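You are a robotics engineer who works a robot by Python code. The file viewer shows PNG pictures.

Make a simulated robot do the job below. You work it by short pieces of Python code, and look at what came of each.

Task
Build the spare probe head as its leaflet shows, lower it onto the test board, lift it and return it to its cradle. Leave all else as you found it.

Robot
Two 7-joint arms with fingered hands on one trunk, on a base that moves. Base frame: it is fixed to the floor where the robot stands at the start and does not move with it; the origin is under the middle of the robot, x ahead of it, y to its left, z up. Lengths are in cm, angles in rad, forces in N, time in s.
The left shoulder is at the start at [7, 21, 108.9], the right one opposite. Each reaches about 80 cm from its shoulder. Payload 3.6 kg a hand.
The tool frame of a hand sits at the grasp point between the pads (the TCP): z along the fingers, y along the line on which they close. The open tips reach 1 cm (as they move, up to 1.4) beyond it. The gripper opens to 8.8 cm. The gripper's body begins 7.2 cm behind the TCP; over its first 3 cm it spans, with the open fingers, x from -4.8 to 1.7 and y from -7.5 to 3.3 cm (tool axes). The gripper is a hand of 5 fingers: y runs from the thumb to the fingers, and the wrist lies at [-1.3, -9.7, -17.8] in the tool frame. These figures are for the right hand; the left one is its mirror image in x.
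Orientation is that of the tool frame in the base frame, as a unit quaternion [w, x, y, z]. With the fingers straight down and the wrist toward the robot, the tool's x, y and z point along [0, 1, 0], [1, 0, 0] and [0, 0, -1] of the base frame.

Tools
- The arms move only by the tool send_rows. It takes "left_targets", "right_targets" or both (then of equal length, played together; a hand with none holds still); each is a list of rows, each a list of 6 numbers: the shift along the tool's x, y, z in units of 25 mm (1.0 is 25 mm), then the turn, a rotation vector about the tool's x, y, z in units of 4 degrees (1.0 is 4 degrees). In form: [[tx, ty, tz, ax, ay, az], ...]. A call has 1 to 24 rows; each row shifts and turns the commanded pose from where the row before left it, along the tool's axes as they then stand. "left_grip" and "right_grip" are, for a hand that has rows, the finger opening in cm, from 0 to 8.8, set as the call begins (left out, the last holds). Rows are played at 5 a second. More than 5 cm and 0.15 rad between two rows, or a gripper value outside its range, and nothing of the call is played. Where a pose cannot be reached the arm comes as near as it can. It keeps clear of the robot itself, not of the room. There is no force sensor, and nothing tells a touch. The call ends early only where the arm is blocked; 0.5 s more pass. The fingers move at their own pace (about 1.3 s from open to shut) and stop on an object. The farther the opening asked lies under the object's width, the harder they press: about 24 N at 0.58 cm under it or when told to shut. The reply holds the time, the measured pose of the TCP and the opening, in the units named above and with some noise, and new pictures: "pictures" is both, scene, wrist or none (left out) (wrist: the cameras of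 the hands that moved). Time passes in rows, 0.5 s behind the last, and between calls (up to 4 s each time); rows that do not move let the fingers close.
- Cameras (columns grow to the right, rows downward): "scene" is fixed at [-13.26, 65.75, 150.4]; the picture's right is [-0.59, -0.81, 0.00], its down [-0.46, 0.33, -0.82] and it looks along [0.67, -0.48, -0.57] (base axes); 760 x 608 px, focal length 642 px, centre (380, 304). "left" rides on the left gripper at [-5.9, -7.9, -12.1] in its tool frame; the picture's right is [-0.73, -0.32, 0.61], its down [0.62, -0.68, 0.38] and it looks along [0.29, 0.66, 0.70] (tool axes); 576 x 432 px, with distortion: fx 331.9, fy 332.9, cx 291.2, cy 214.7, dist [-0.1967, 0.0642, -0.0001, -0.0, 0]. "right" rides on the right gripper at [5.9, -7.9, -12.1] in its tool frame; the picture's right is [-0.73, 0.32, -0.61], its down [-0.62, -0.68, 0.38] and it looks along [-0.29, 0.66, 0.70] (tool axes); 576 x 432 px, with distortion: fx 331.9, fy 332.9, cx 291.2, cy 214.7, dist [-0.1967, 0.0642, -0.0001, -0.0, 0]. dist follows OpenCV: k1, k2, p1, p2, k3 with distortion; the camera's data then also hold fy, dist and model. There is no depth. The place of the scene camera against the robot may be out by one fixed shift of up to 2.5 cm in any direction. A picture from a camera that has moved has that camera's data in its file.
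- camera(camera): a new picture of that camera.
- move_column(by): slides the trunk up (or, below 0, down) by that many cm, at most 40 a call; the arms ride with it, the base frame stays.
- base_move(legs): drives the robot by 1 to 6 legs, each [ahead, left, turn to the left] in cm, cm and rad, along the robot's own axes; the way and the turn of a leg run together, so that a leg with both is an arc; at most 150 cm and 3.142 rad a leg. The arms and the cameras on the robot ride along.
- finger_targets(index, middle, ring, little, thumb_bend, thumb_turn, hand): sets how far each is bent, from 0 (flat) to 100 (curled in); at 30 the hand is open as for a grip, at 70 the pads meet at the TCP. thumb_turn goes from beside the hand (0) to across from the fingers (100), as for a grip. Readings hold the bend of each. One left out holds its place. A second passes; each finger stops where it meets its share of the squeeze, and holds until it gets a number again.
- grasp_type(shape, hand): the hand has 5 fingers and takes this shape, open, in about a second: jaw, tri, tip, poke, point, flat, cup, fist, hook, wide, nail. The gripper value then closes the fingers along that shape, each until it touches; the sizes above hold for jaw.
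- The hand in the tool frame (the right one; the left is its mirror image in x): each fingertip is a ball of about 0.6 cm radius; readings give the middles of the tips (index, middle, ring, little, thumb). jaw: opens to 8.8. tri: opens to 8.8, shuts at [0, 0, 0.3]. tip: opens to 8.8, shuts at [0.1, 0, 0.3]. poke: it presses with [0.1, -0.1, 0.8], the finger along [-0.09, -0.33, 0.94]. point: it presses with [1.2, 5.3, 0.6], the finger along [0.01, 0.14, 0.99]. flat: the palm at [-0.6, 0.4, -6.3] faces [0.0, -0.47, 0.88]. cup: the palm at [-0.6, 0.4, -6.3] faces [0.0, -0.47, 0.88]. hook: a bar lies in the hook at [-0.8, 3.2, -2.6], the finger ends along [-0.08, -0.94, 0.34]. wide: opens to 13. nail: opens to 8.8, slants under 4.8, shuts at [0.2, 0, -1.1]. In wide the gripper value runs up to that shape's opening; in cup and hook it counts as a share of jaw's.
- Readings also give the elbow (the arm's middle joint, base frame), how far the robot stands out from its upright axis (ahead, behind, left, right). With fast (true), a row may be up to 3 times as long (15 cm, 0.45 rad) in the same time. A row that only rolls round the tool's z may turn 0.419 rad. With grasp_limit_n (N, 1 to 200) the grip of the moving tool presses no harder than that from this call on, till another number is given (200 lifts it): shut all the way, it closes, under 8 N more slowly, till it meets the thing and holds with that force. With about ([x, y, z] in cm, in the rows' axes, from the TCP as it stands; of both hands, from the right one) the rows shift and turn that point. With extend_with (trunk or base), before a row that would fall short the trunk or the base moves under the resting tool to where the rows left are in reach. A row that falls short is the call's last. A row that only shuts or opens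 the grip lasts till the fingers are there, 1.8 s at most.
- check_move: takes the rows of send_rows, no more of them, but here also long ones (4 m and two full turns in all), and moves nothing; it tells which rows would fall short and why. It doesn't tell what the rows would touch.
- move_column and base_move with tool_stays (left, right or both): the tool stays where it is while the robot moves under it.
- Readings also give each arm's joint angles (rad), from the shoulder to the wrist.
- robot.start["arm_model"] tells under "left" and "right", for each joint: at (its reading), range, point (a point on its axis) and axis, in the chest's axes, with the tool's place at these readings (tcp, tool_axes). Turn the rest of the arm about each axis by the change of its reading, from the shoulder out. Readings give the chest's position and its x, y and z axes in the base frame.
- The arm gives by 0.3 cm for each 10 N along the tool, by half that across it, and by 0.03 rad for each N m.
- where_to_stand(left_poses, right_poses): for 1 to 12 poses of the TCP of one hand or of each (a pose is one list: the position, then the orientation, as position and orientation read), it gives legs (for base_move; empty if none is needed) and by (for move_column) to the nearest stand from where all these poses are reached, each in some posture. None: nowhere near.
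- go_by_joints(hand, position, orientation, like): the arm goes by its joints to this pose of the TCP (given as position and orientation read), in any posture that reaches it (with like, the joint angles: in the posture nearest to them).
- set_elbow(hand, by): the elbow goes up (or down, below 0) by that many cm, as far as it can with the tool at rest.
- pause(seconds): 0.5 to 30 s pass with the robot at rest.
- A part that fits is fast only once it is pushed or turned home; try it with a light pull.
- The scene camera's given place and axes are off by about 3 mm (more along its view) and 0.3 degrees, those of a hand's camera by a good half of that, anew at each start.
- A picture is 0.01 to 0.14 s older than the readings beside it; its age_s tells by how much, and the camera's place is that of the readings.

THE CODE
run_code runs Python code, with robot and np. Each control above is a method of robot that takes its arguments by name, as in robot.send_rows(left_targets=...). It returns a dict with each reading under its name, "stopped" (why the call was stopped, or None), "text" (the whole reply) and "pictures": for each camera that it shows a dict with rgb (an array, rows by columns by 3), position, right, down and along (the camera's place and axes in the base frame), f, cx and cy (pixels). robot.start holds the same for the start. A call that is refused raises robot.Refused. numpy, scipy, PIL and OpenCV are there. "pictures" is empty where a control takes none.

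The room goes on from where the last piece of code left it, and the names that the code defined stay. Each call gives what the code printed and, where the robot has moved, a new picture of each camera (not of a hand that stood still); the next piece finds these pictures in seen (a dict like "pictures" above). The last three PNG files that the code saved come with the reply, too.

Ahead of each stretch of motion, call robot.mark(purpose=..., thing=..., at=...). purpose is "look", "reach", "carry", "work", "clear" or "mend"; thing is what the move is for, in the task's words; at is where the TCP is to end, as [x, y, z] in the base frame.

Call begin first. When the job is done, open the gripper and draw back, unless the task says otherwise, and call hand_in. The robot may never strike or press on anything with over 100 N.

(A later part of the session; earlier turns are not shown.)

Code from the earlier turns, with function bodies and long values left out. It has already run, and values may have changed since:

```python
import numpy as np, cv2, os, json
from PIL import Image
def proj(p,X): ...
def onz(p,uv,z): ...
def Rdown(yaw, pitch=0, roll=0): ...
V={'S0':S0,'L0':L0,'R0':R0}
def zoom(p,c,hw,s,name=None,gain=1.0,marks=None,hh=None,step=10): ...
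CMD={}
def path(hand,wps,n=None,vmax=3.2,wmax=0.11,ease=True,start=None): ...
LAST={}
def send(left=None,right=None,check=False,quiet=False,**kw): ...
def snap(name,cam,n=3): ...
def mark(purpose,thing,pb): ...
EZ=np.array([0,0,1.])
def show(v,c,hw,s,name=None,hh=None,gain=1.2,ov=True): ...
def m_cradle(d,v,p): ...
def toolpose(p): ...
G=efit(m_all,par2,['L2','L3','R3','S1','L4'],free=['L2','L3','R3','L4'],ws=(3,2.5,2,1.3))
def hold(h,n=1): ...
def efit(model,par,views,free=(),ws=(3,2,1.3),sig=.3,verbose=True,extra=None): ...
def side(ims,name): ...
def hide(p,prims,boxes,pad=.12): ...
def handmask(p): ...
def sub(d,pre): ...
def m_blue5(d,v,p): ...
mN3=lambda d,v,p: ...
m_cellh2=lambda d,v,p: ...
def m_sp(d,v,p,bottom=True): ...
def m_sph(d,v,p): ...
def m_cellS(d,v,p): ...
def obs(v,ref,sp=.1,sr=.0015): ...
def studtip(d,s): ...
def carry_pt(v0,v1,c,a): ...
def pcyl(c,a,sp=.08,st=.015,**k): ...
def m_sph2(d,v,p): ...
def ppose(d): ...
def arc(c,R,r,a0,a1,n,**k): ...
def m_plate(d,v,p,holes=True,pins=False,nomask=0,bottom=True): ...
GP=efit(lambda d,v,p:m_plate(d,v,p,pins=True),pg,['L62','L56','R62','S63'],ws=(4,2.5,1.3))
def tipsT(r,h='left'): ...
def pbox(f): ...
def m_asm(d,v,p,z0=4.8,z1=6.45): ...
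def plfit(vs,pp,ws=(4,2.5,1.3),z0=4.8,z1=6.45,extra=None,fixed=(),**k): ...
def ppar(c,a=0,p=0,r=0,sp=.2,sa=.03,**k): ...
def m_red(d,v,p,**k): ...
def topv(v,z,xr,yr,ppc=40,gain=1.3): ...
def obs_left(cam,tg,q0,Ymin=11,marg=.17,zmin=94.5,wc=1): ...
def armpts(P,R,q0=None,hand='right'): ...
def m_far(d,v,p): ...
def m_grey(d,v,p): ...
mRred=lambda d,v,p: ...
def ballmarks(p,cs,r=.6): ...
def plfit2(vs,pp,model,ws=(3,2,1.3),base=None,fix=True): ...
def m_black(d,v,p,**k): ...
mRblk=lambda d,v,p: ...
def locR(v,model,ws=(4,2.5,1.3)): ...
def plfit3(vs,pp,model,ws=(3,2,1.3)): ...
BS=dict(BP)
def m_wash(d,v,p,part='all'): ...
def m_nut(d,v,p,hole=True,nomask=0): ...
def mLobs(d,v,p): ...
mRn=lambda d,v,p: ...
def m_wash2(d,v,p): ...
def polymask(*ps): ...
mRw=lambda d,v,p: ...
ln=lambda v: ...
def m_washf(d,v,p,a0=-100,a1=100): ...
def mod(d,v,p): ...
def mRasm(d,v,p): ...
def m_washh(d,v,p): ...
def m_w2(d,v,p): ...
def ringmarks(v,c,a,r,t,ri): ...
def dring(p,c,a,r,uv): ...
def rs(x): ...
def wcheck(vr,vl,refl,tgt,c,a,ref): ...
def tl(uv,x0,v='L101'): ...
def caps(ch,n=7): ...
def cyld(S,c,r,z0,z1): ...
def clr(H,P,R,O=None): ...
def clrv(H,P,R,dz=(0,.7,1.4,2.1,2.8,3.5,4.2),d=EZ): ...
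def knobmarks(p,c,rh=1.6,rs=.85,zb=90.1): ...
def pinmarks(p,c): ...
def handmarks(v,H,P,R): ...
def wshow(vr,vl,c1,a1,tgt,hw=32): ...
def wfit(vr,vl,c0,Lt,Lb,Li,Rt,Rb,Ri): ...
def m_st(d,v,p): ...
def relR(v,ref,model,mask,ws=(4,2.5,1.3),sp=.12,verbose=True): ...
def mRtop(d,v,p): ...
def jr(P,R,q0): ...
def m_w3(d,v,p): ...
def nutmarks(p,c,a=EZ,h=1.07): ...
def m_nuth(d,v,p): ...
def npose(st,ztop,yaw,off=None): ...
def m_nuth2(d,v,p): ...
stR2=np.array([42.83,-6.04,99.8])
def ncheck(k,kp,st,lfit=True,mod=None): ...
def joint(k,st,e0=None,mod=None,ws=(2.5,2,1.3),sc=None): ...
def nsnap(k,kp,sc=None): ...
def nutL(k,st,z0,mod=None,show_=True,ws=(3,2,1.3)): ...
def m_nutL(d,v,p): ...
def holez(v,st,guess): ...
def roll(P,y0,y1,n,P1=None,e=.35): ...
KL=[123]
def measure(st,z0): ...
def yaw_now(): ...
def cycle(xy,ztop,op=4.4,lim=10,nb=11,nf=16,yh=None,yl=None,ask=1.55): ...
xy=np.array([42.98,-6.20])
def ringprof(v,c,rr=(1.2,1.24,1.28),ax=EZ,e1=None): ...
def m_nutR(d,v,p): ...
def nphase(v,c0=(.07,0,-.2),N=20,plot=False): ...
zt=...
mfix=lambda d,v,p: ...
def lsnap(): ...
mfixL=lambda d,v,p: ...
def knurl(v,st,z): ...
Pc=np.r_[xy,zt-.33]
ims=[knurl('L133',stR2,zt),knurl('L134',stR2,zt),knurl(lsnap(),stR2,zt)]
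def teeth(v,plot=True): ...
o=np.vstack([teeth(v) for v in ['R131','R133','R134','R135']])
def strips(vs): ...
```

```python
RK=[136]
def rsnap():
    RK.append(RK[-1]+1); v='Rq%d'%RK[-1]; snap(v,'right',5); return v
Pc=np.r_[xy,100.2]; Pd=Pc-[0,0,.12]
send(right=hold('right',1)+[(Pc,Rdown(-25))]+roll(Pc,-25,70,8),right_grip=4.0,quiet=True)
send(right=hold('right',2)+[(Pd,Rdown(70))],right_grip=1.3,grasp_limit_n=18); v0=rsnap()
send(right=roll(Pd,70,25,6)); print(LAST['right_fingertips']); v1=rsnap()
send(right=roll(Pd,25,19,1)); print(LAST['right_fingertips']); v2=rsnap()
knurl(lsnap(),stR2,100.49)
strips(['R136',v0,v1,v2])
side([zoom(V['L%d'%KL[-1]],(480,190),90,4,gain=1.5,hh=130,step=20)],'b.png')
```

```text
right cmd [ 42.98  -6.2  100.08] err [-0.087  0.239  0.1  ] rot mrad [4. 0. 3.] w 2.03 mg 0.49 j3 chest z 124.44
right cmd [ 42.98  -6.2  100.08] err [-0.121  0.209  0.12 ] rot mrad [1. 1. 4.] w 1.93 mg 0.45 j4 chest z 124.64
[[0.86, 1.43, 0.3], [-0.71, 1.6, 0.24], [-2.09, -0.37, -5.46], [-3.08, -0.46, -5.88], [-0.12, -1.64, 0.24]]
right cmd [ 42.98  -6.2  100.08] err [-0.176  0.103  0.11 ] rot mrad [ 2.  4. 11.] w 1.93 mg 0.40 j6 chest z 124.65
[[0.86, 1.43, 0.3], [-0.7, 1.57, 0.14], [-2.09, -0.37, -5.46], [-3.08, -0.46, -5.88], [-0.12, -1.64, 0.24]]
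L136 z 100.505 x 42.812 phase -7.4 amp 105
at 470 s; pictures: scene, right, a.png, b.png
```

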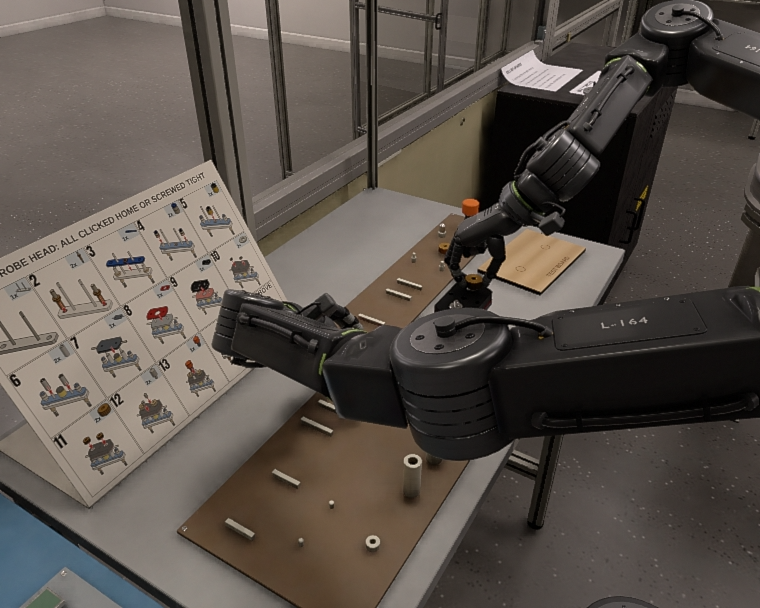

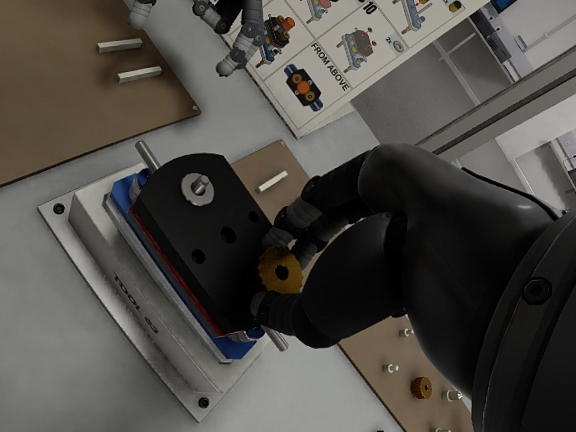

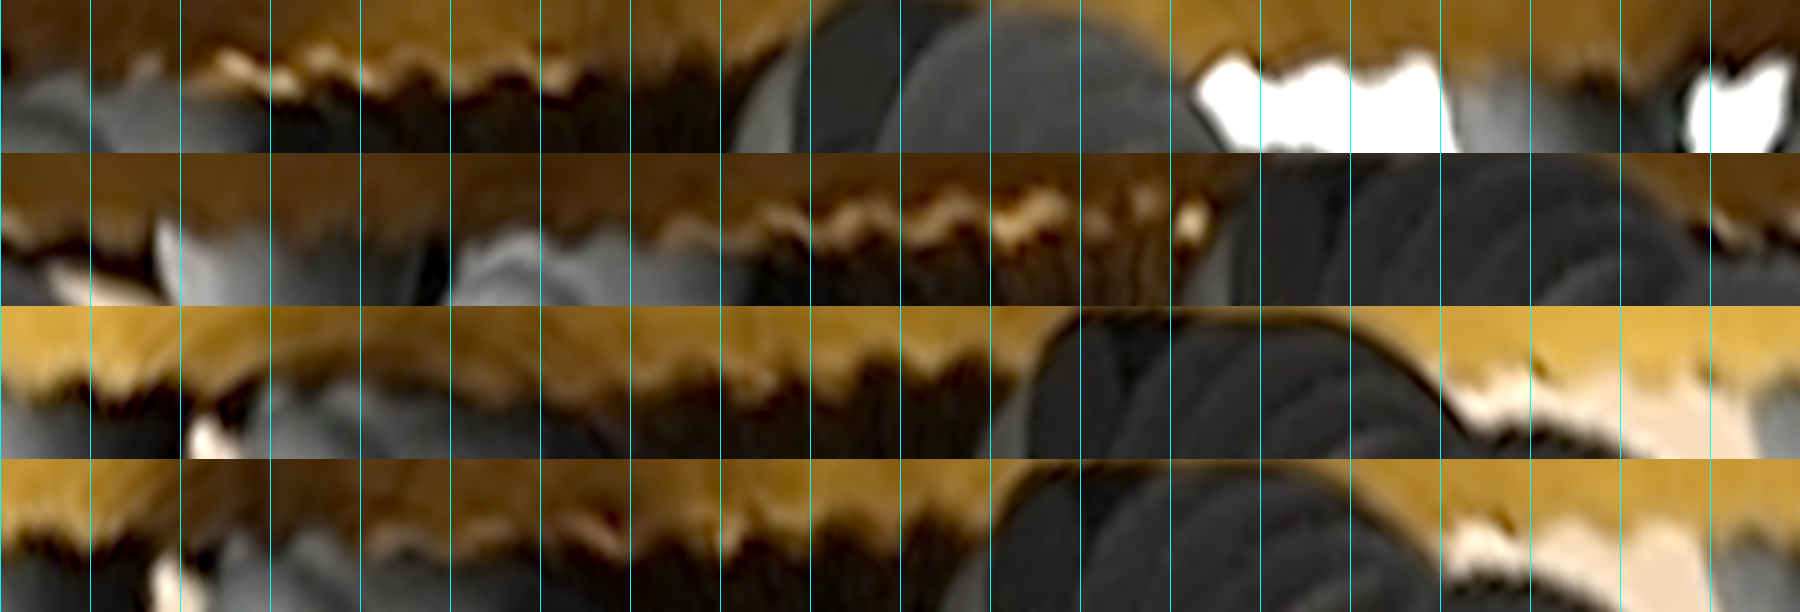

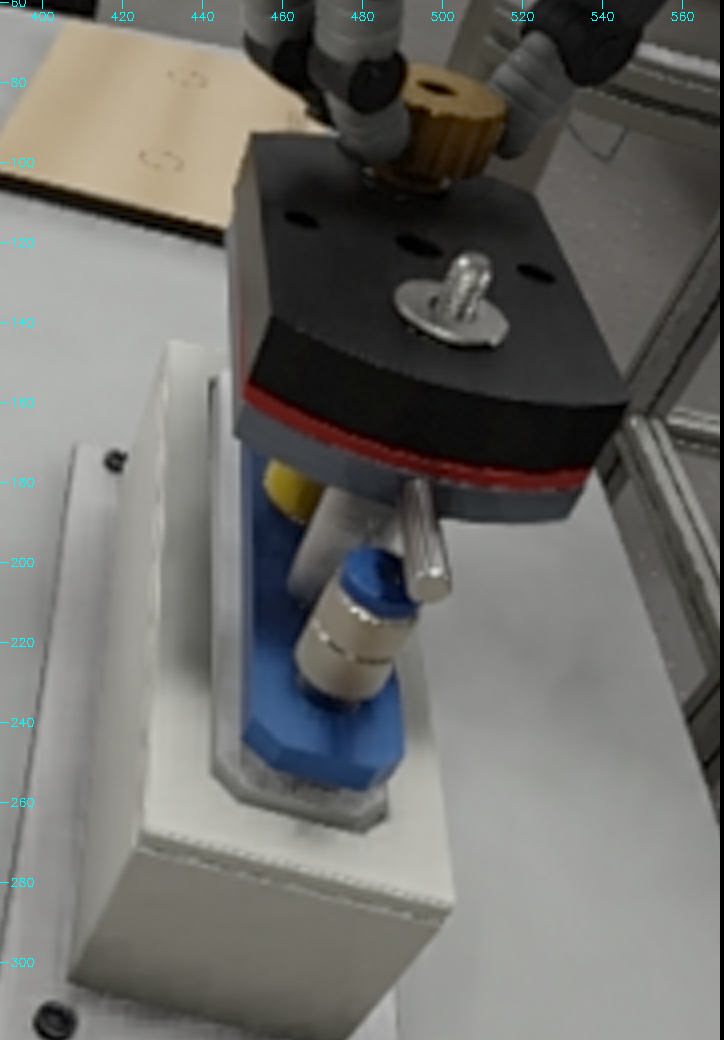

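```python
send(right=roll(Pd,19,-19,5)); print(LAST['right_fingertips']); v3=rsnap()
knurl(lsnap(),stR2,100.49)
send(right=roll(Pd,-19,-25,1)); print(LAST['right_fingertips']); v4=rsnap()
knurl(lsnap(),stR2,100.49)
strips([v1,v2,v3,v4])
side([show(v,stR2+[0,0,-.1],30,10,gain=2.2,ov=False) for v in ['L130','L132','L%d'%KL[-1]]],'c.png')
```

```text
right cmd [ 42.98  -6.2  100.08] err [-0.133  0.128  0.11 ] rot mrad [ 1. -2.  6.] w 1.84 mg 0.10 j6 chest z 124.45
[[0.95, 1.51, 0.35], [-0.8, 1.56, 0.18], [-2.09, -0.37, -5.46], [-3.08, -0.46, -5.88], [-0.12, -1.64, 0.24]]
L137 z 100.490 x 42.773 phase 6.0 amp 57
right cmd [ 42.98  -6.2  100.08] err [-0.213  0.248  0.12 ] rot mrad [-1. -3.  5.] w 1.86 mg 0.09 j6 chest z 124.48
[[0.95, 1.51, 0.35], [-0.98, 1.44, 0.25], [-2.09, -0.37, -5.46], [-3.08, -0.46, -5.88], [0.0, -1.55, 0.19]]
L138 z 100.486 x 42.757 phase -1.9 amp 65
at 472 s; pictures: scene, right, a.png, c.png
```

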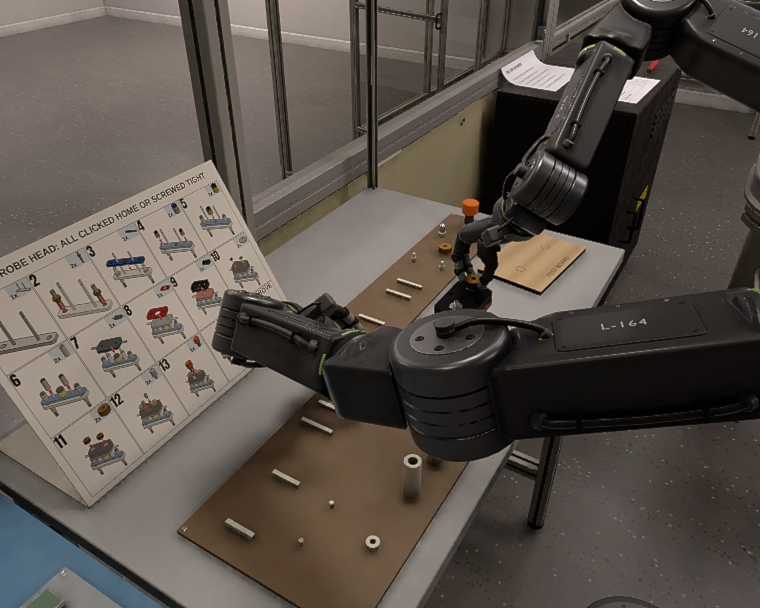

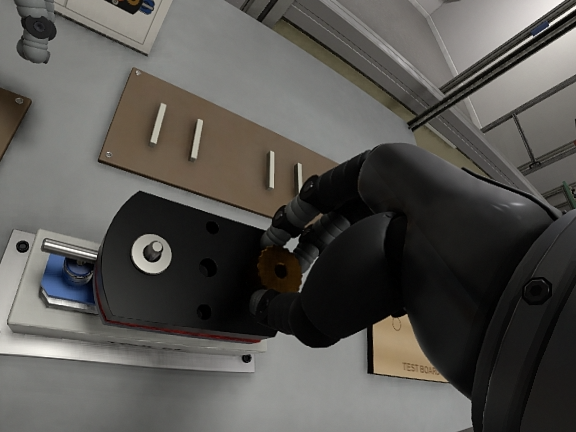

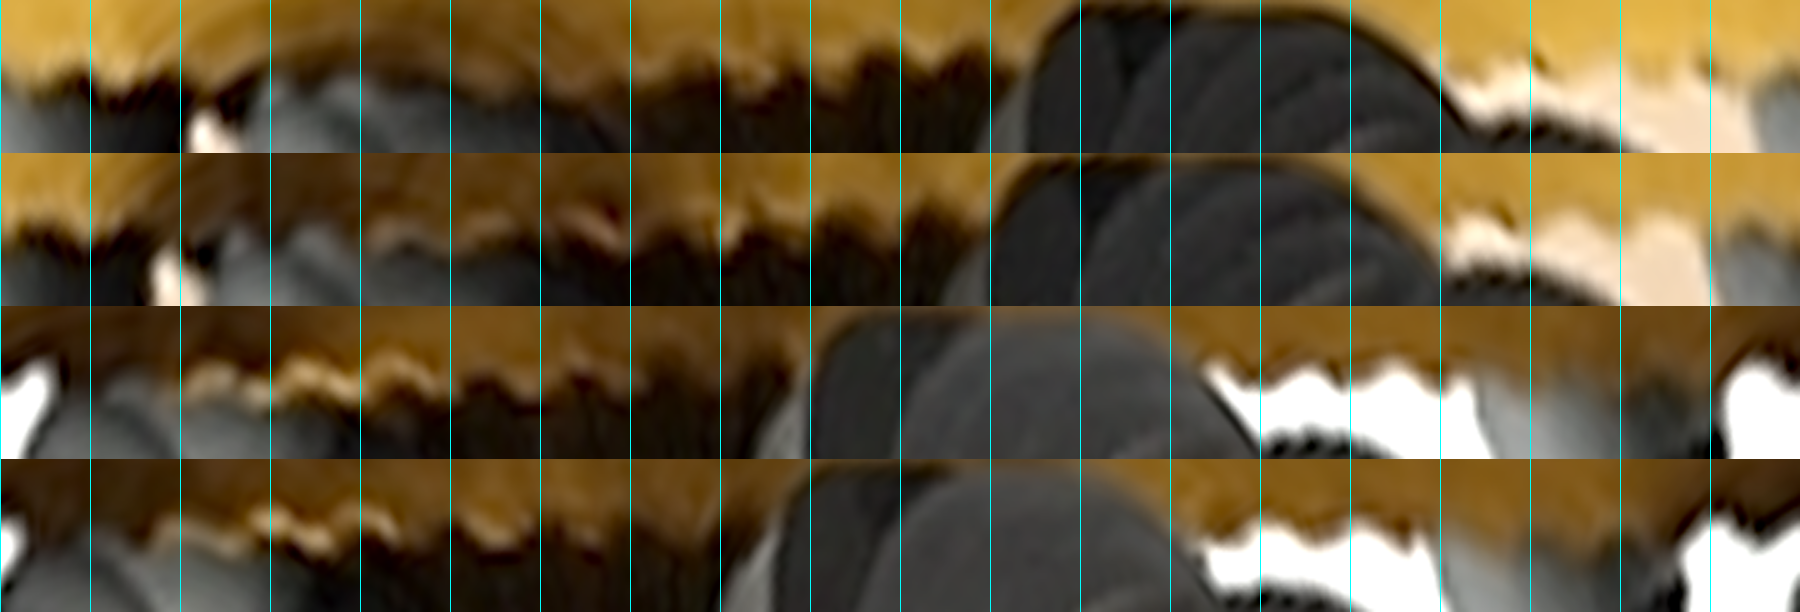

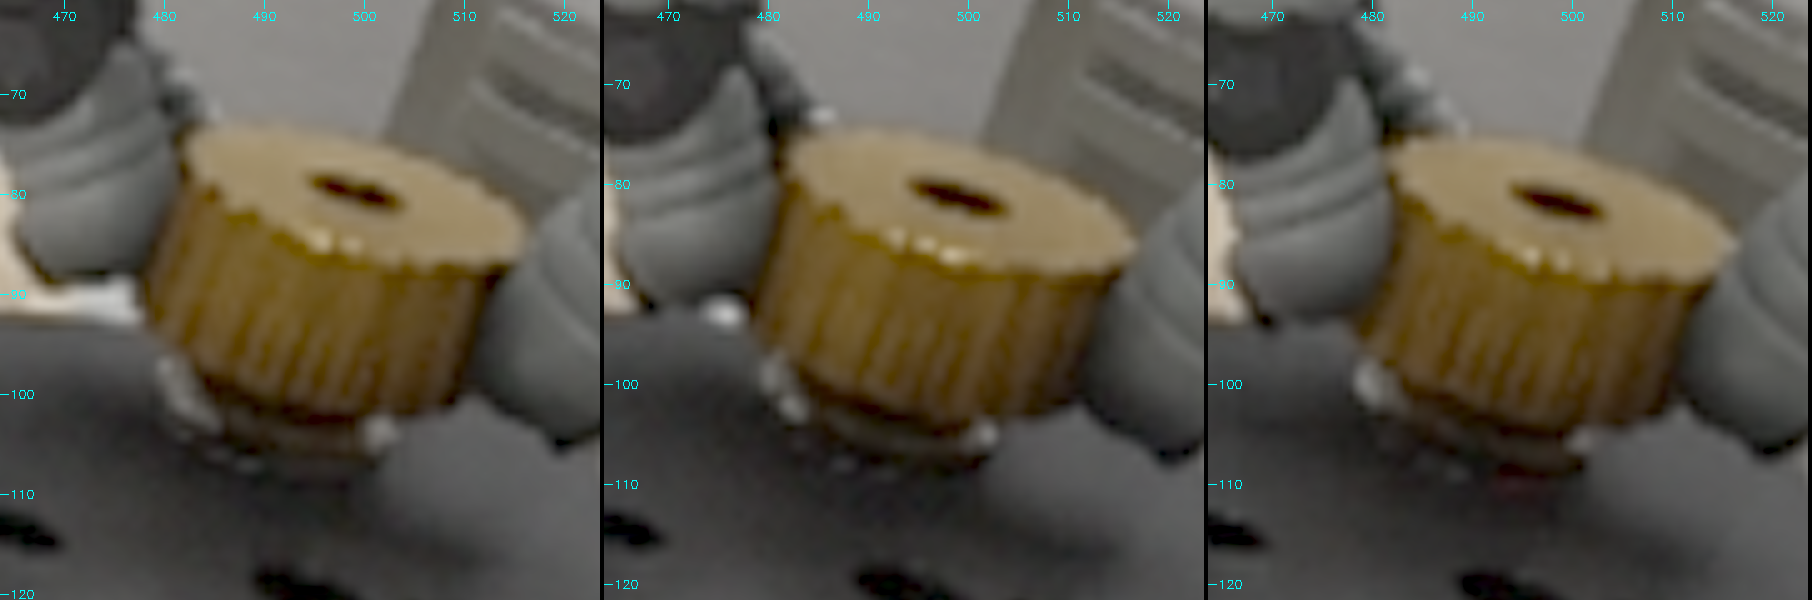

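```python
def headfit(v,st,z0,nutmod=m_nutL,verbose=False):
    p=V[v]; p['mask']=handmask(p)
    def mod(d,vv,p):
        B=dict(BS); B.update(sub(d,'b_')); N=dict(x=d['nx'],y=st[1],z=d['nz'],tx=0,ty=0,r=1.268,h=1.12,ri=.36)
        return hide(p,m_cradle(G,vv,p)+m_far(G,vv,p),[pbox(BS),pbox(GP)])+m_black(B,vv,p)+nutmod(N,vv,p)
    par={'b_'+k:x for k,x in ppar([BS['x'],BS['y'],BS['z']],a=BS['a'],sp=.1,sa=.02).items()}; par['b_y']=(BS['y'],.03); par['b_p']=(0,.003); par['b_r']=(0,.003); par.update(nx=(st[0],.08),nz=(z0,.1))
    d=efit(mod,par,[v],free=[v],ws=(2.5,1.3),verbose=verbose); return d
for k,z0 in zip([123,124,125,126,127,128,129,130,131,132,135,137,138],[100.85,100.81,100.76,100.72,100.69,100.64,100.6,100.56,100.53,100.5,100.5,100.49,100.49]):
    d=headfit('L%d'%k,stR2,z0); print(k,'nut %.3f plate z %.3f x %.3f y %.3f a %.3f  diff %.3f'%(d['nz'],d['b_z'],d['b_x'],d['b_y'],d['b_a'],d['nz']-d['b_z']))
```

```text
123 nut 100.881 plate z 98.745 x 42.853 y -3.145 a 0.013  diff 2.135
124 nut 100.852 plate z 98.753 x 42.876 y -3.162 a 0.012  diff 2.099
125 nut 100.802 plate z 98.750 x 42.854 y -3.163 a 0.004  diff 2.052
126 nut 100.763 plate z 98.751 x 42.904 y -3.162 a 0.008  diff 2.012
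127 nut 100.691 plate z 98.720 x 42.865 y -3.143 a 0.011  diff 1.971
128 nut 100.675 plate z 98.744 x 42.902 y -3.167 a 0.011  diff 1.931
129 nut 100.644 plate z 98.745 x 42.842 y -3.181 a 0.007  diff 1.899
130 nut 100.601 plate z 98.747 x 42.885 y -3.164 a 0.006  diff 1.854
131 nut 100.566 plate z 98.742 x 42.846 y -3.167 a 0.003  diff 1.824
132 nut 100.515 plate z 98.713 x 42.872 y -3.164 a -0.000  diff 1.802
135 nut 100.523 plate z 98.715 x 42.845 y -3.197 a -0.003  diff 1.807
137 nut 100.504 plate z 98.707 x 42.929 y -3.176 a 0.001  diff 1.796
138 nut 100.482 plate z 98.692 x 42.832 y -3.179 a 0.002  diff 1.790
at 472 s; pictures: none, as the robot has not moved
```

```python
send(right=hold('right',1)+[(Pc,Rdown(-25))]+roll(Pc,-25,100,10),right_grip=4.2,quiet=True)
send(right=hold('right',2)+[(Pd,Rdown(100))],right_grip=1.3,grasp_limit_n=18); v0=rsnap()
send(right=roll(Pd,100,45,7)); print(LAST['right_fingertips']); v1=rsnap()
send(right=roll(Pd,45,39,1)); print(LAST['right_fingertips']); v2=rsnap()
strips([v4,v0,v1,v2])
```

```text
right cmd [ 42.98  -6.2  100.08] err [0.057 0.168 0.16 ] rot mrad [2. 4. 1.] w 1.91 mg 0.51 j6 chest z 124.7
right cmd [ 42.98  -6.2  100.08] err [-0.129  0.137  0.12 ] rot mrad [-3.  2.  7.] w 1.71 mg 0.46 j3 chest z 124.26
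[[0.77, 1.38, 0.32], [-0.75, 1.45, 0.3], [-2.11, -0.46, -5.49], [-3.07, -0.45, -5.96], [-0.41, -1.43, 0.09]]
right cmd [ 42.98  -6.2  100.08] err [-0.064  0.164  0.11 ] rot mrad [-1. -4.  9.] w 1.71 mg 0.48 j4 chest z 124.26
[[0.77, 1.38, 0.32], [-0.79, 1.48, 0.37], [-2.11, -0.46, -5.49], [-3.07, -0.45, -5.96], [0.31, -1.58, 0.21]]
at 481 s; pictures: scene, right, a.png
```

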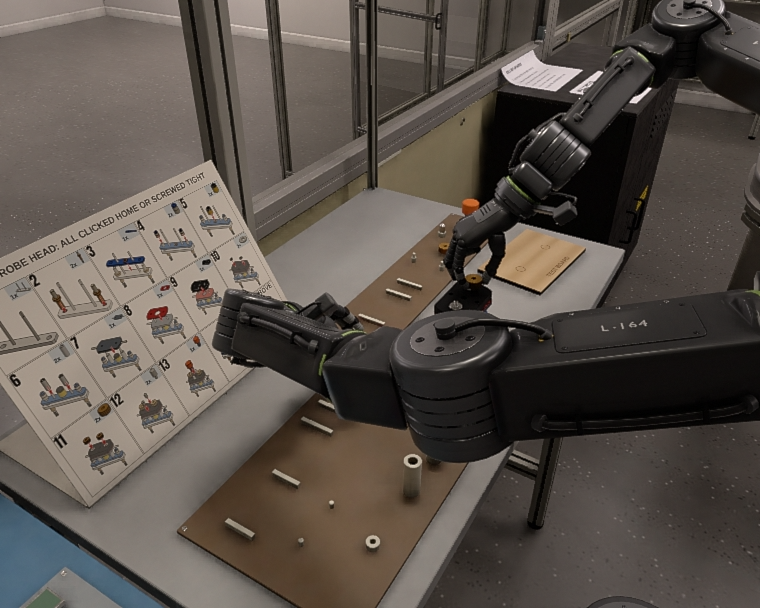

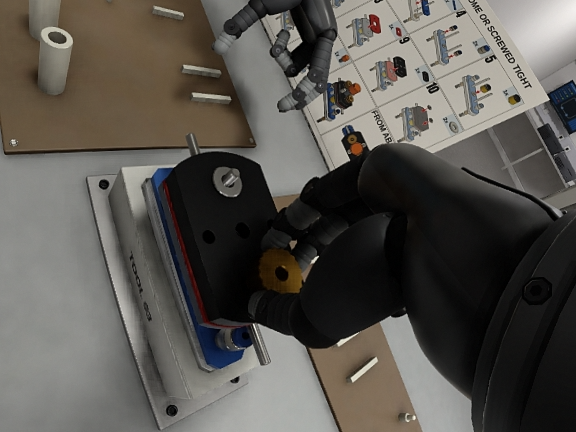

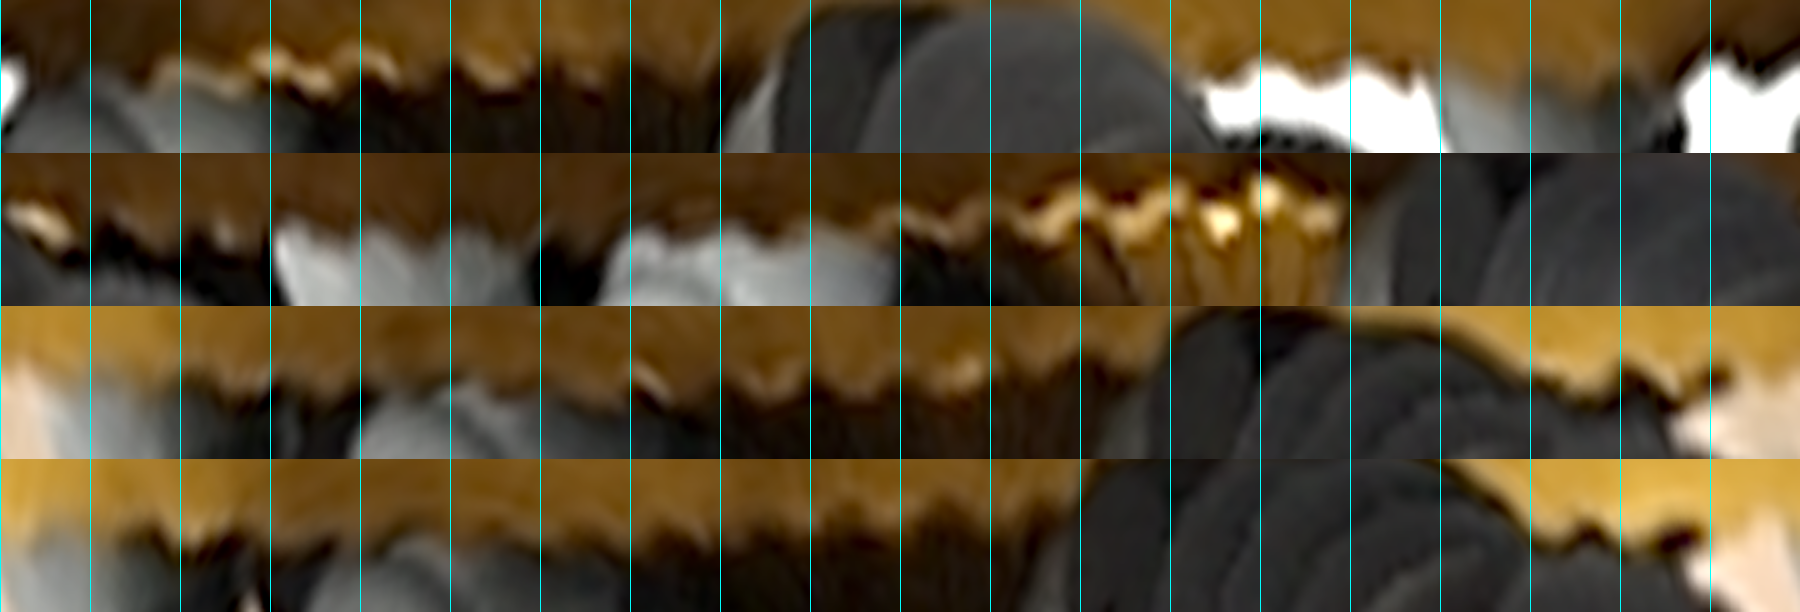

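```python
send(right=roll(Pd,39,-19,7)); print(LAST['right_fingertips']); v3=rsnap(); l1=lsnap()
send(right=roll(Pd,-19,-25,1)); print(LAST['right_fingertips']); v4=rsnap(); l2=lsnap()
for l in (l1,l2):
    d=headfit(l,stR2,100.47); print(l,'nut %.3f plate z %.3f x %.3f y %.3f a %.3f  diff %.3f'%(d['nz'],d['b_z'],d['b_x'],d['b_y'],d['b_a'],d['nz']-d['b_z']))
strips([v1,v2,v3,v4])
side([zoom(V[l],(490,140),65,7,gain=1.6,hh=80,step=20) for l in ['L130',l2]],'b.png')
```

```text
right cmd [ 42.98  -6.2  100.08] err [0.112 0.145 0.24 ] rot mrad [ 1. -6. -2.] w 1.21 mg 0.08 j6 chest z 124.45
[[0.75, 0.77, 0.19], [-0.82, 0.51, -0.03], [-2.11, -0.46, -5.49], [-3.07, -0.45, -5.96], [0.8, 0.07, -0.27]]
right cmd [ 42.98  -6.2  100.08] err [0.317 0.428 0.28 ] rot mrad [-5. -4. -6.] w 1.0 mg 0.07 j6 chest z 124.55
[[0.73, 1.09, 0.3], [-0.8, 1.11, 0.32], [-2.04, -0.49, -5.2], [-2.96, -0.61, -5.57], [0.48, -0.1, -0.05]]
L139 nut 100.493 plate z 98.675 x 42.748 y -3.130 a 0.019  diff 1.818
L140 nut 100.572 plate z 98.674 x 42.770 y -3.159 a 0.018  diff 1.899
at 484 s; pictures: scene, right, a.png, b.png
```

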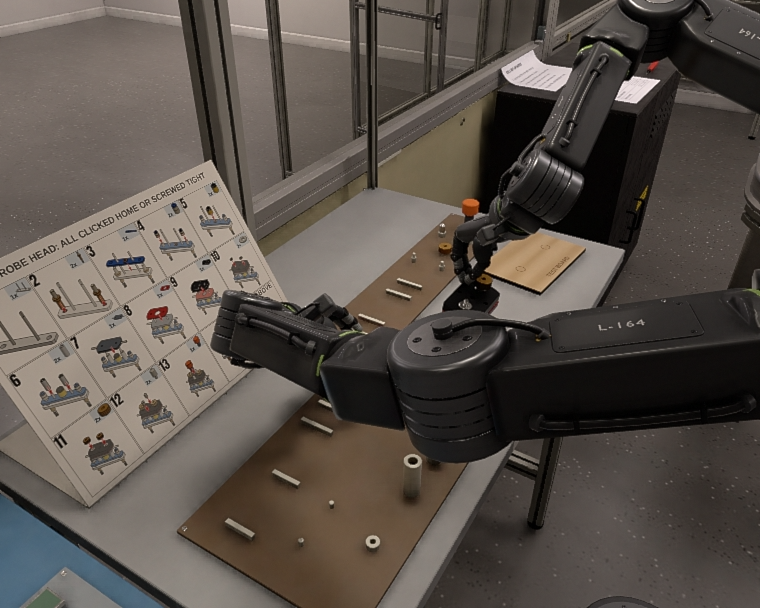

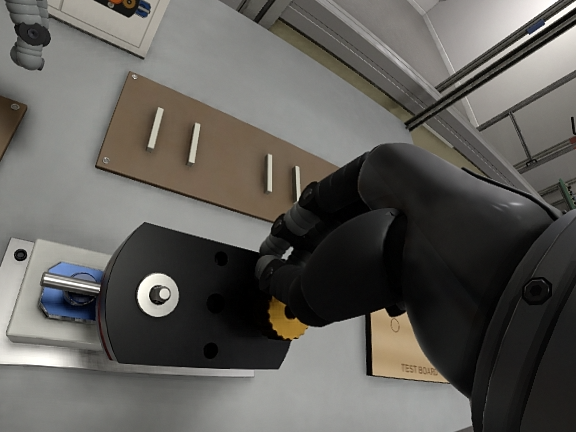

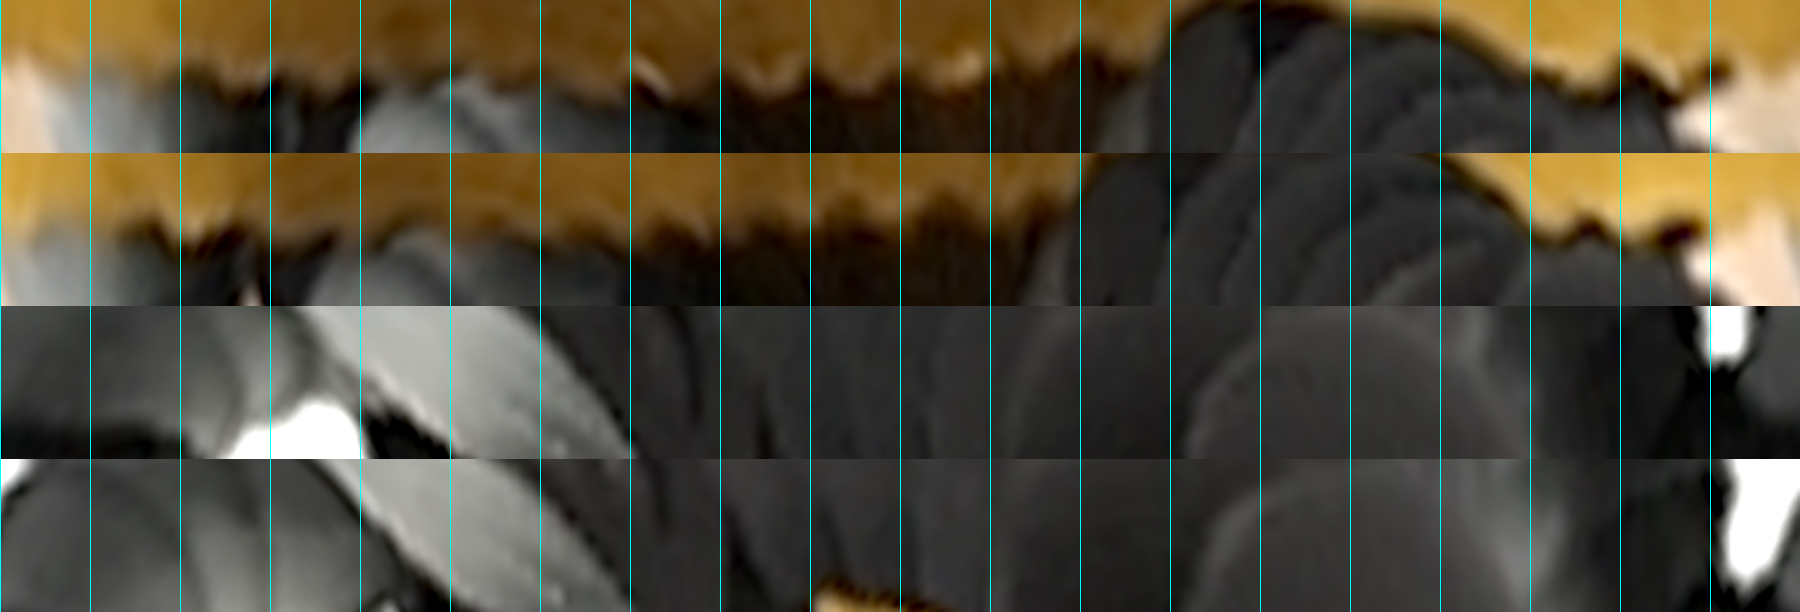

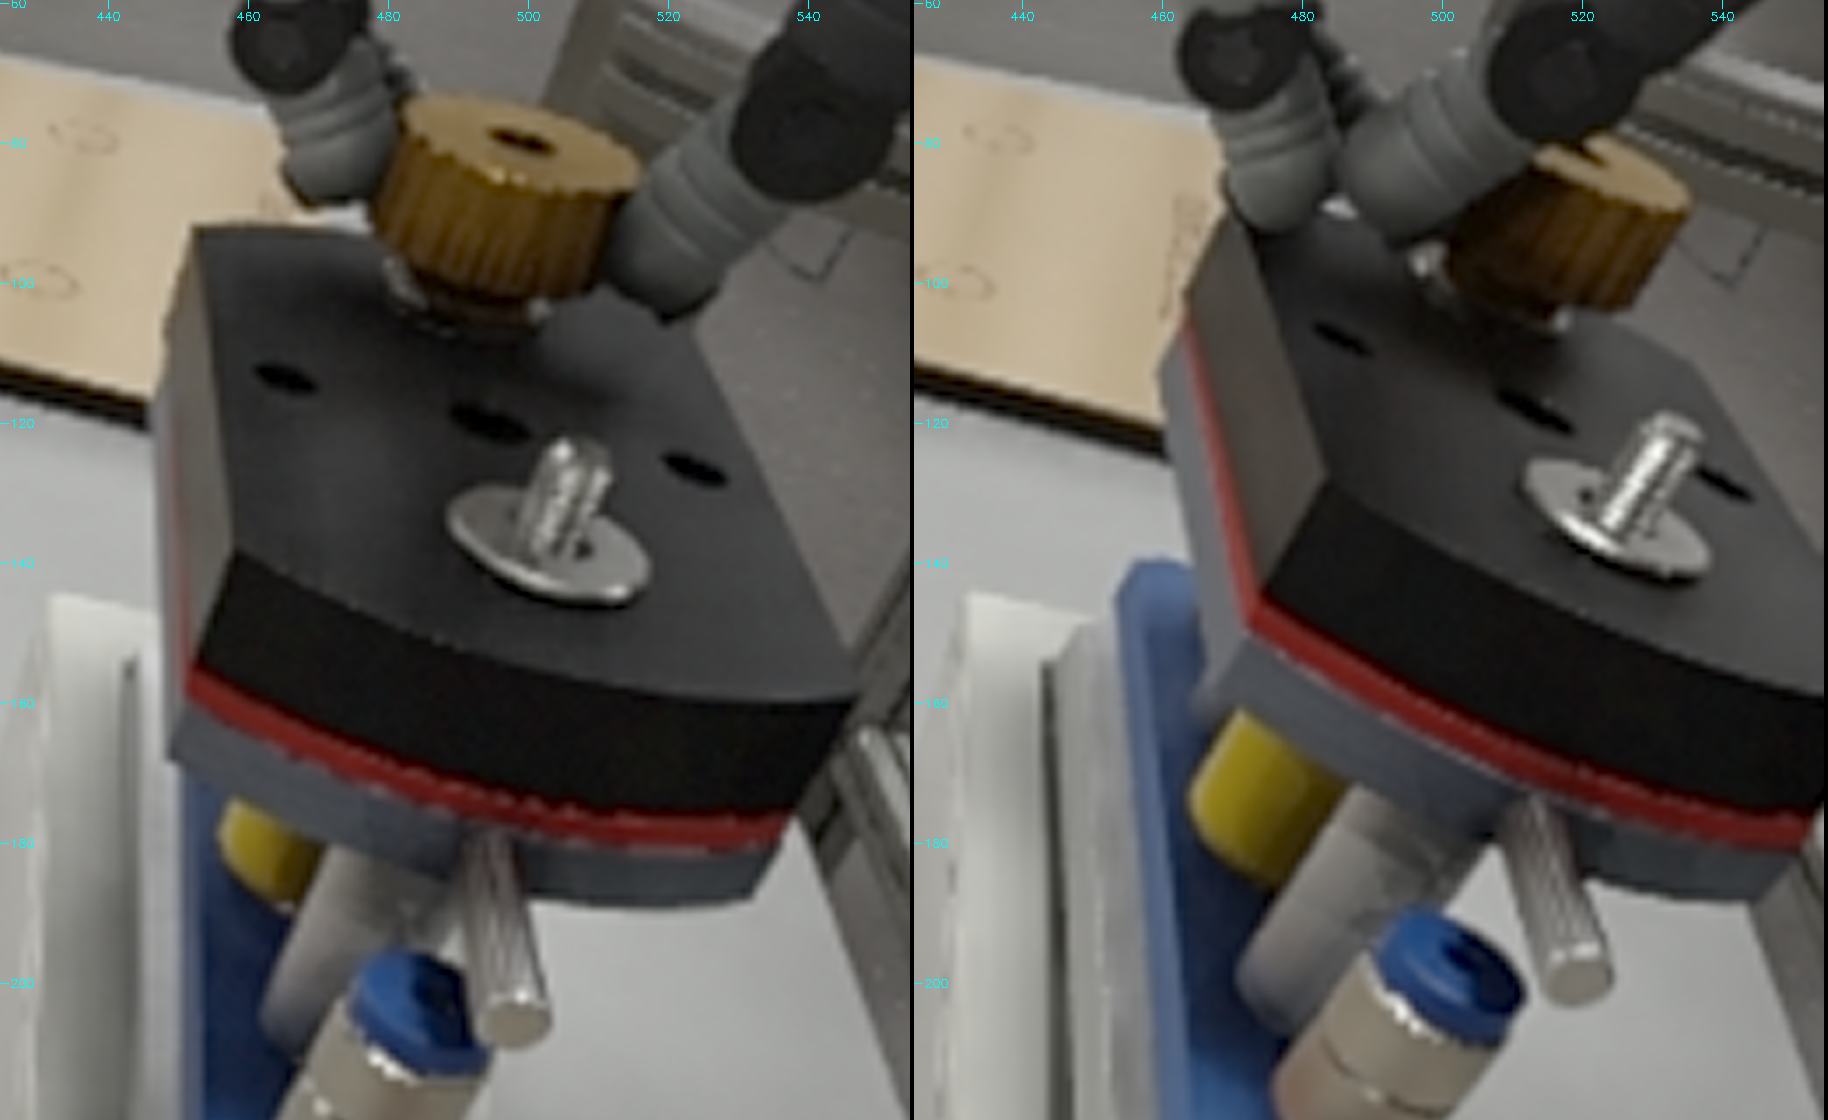

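```python
side([zoom(V[l],(480,190),95,4.6,gain=1.5,hh=135,step=20) for l in ['L130',l2]],'a.png')
side([zoom(V[v],(170,290),170,2.8,gain=1.8,hh=110,step=20) for v in [v3,v4]],'b.png')
print(LAST['right_bend'],LAST['right_fingertips'])
```

```text
[66.0, 66.0, 99.0, 100.0, 76.0, 99.0] [[0.73, 1.09, 0.3], [-0.8, 1.11, 0.32], [-2.04, -0.49, -5.2], [-2.96, -0.61, -5.57], [0.48, -0.1, -0.05]]
at 484 s; pictures: a.png, b.png
```

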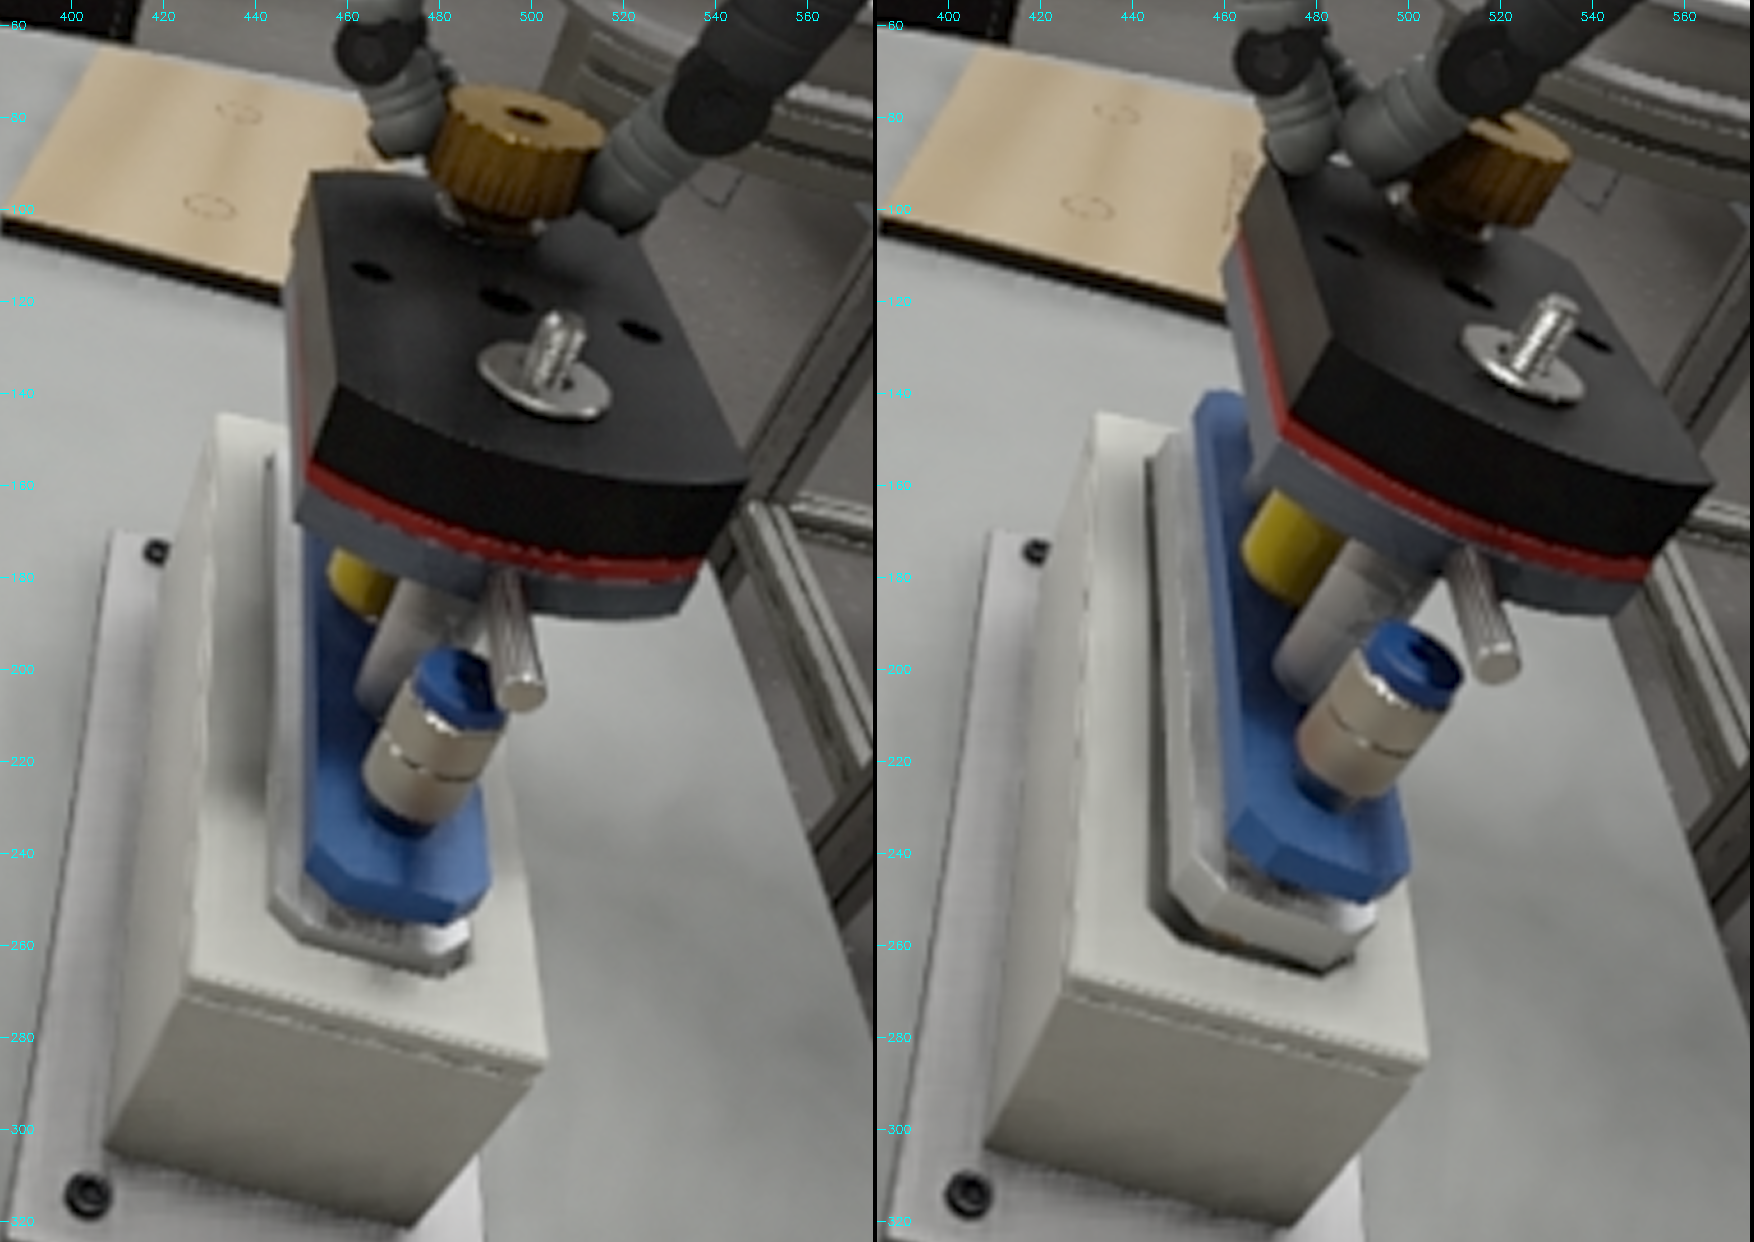

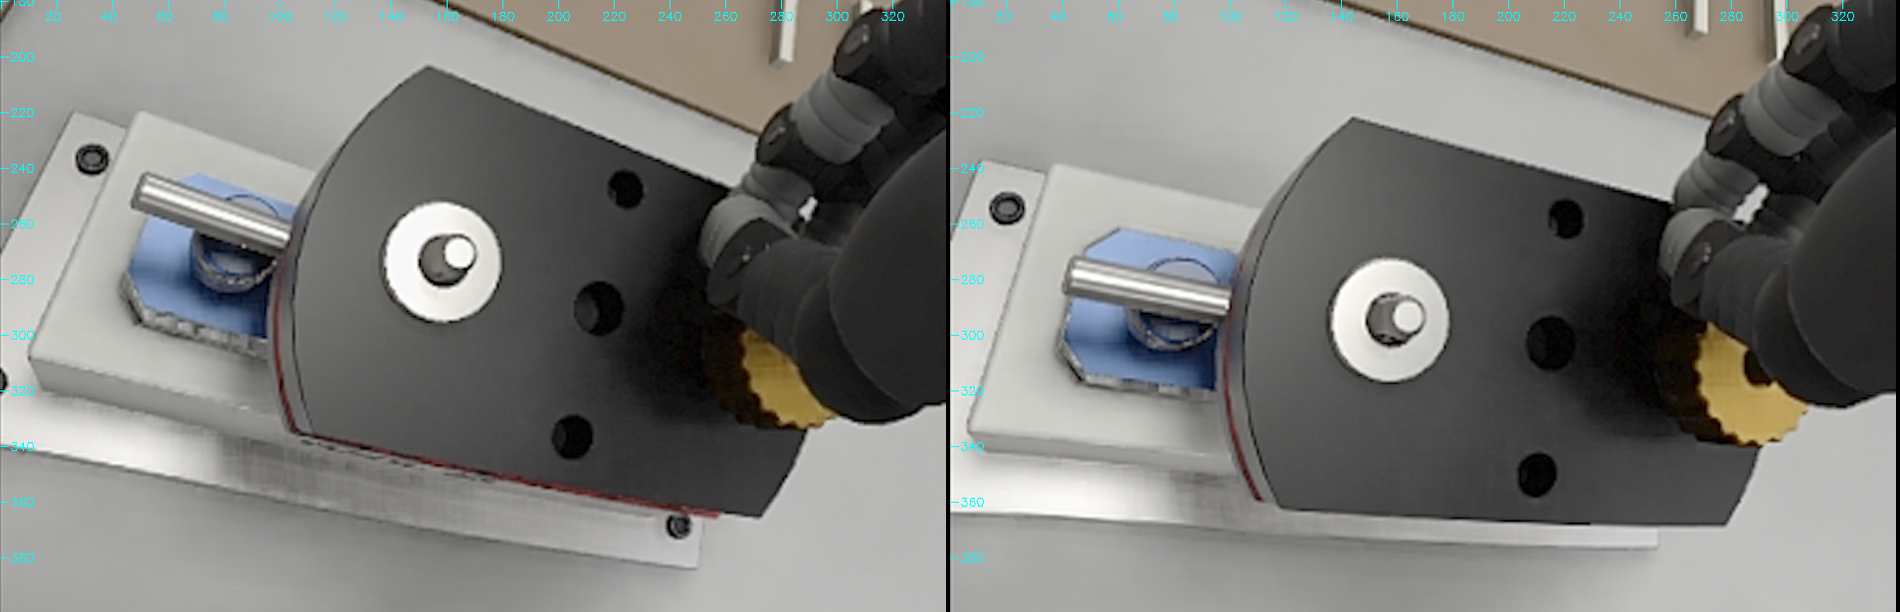

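```python
P0,Rc=CMD['right']; T=(P0+[2.0,.6,.45],Rc)
mark('mend','probe head',T[0])
send(right=path('right',[T],n=10,ease=False)); print(LAST['right_fingertips'])
v5=rsnap(); l3=lsnap()
side([zoom(V[l3],(480,190),95,3.6,gain=1.5,hh=135,step=20),zoom(V[v5],(190,290),170,3,gain=1.8,hh=130,step=20)],'a.png')
```

```text
right cmd [ 44.98  -5.6  100.53] err [-0.24   0.094  0.17 ] rot mrad [-4.  0. -1.] w 1.49 mg 0.15 j6 chest z 124.32
[[0.7, 1.21, 0.3], [-0.8, 1.38, 0.39], [-2.08, -0.64, -4.73], [-3.04, -0.73, -5.2], [0.05, -1.89, 0.3]]
at 487 s; pictures: scene, right, a.png
```

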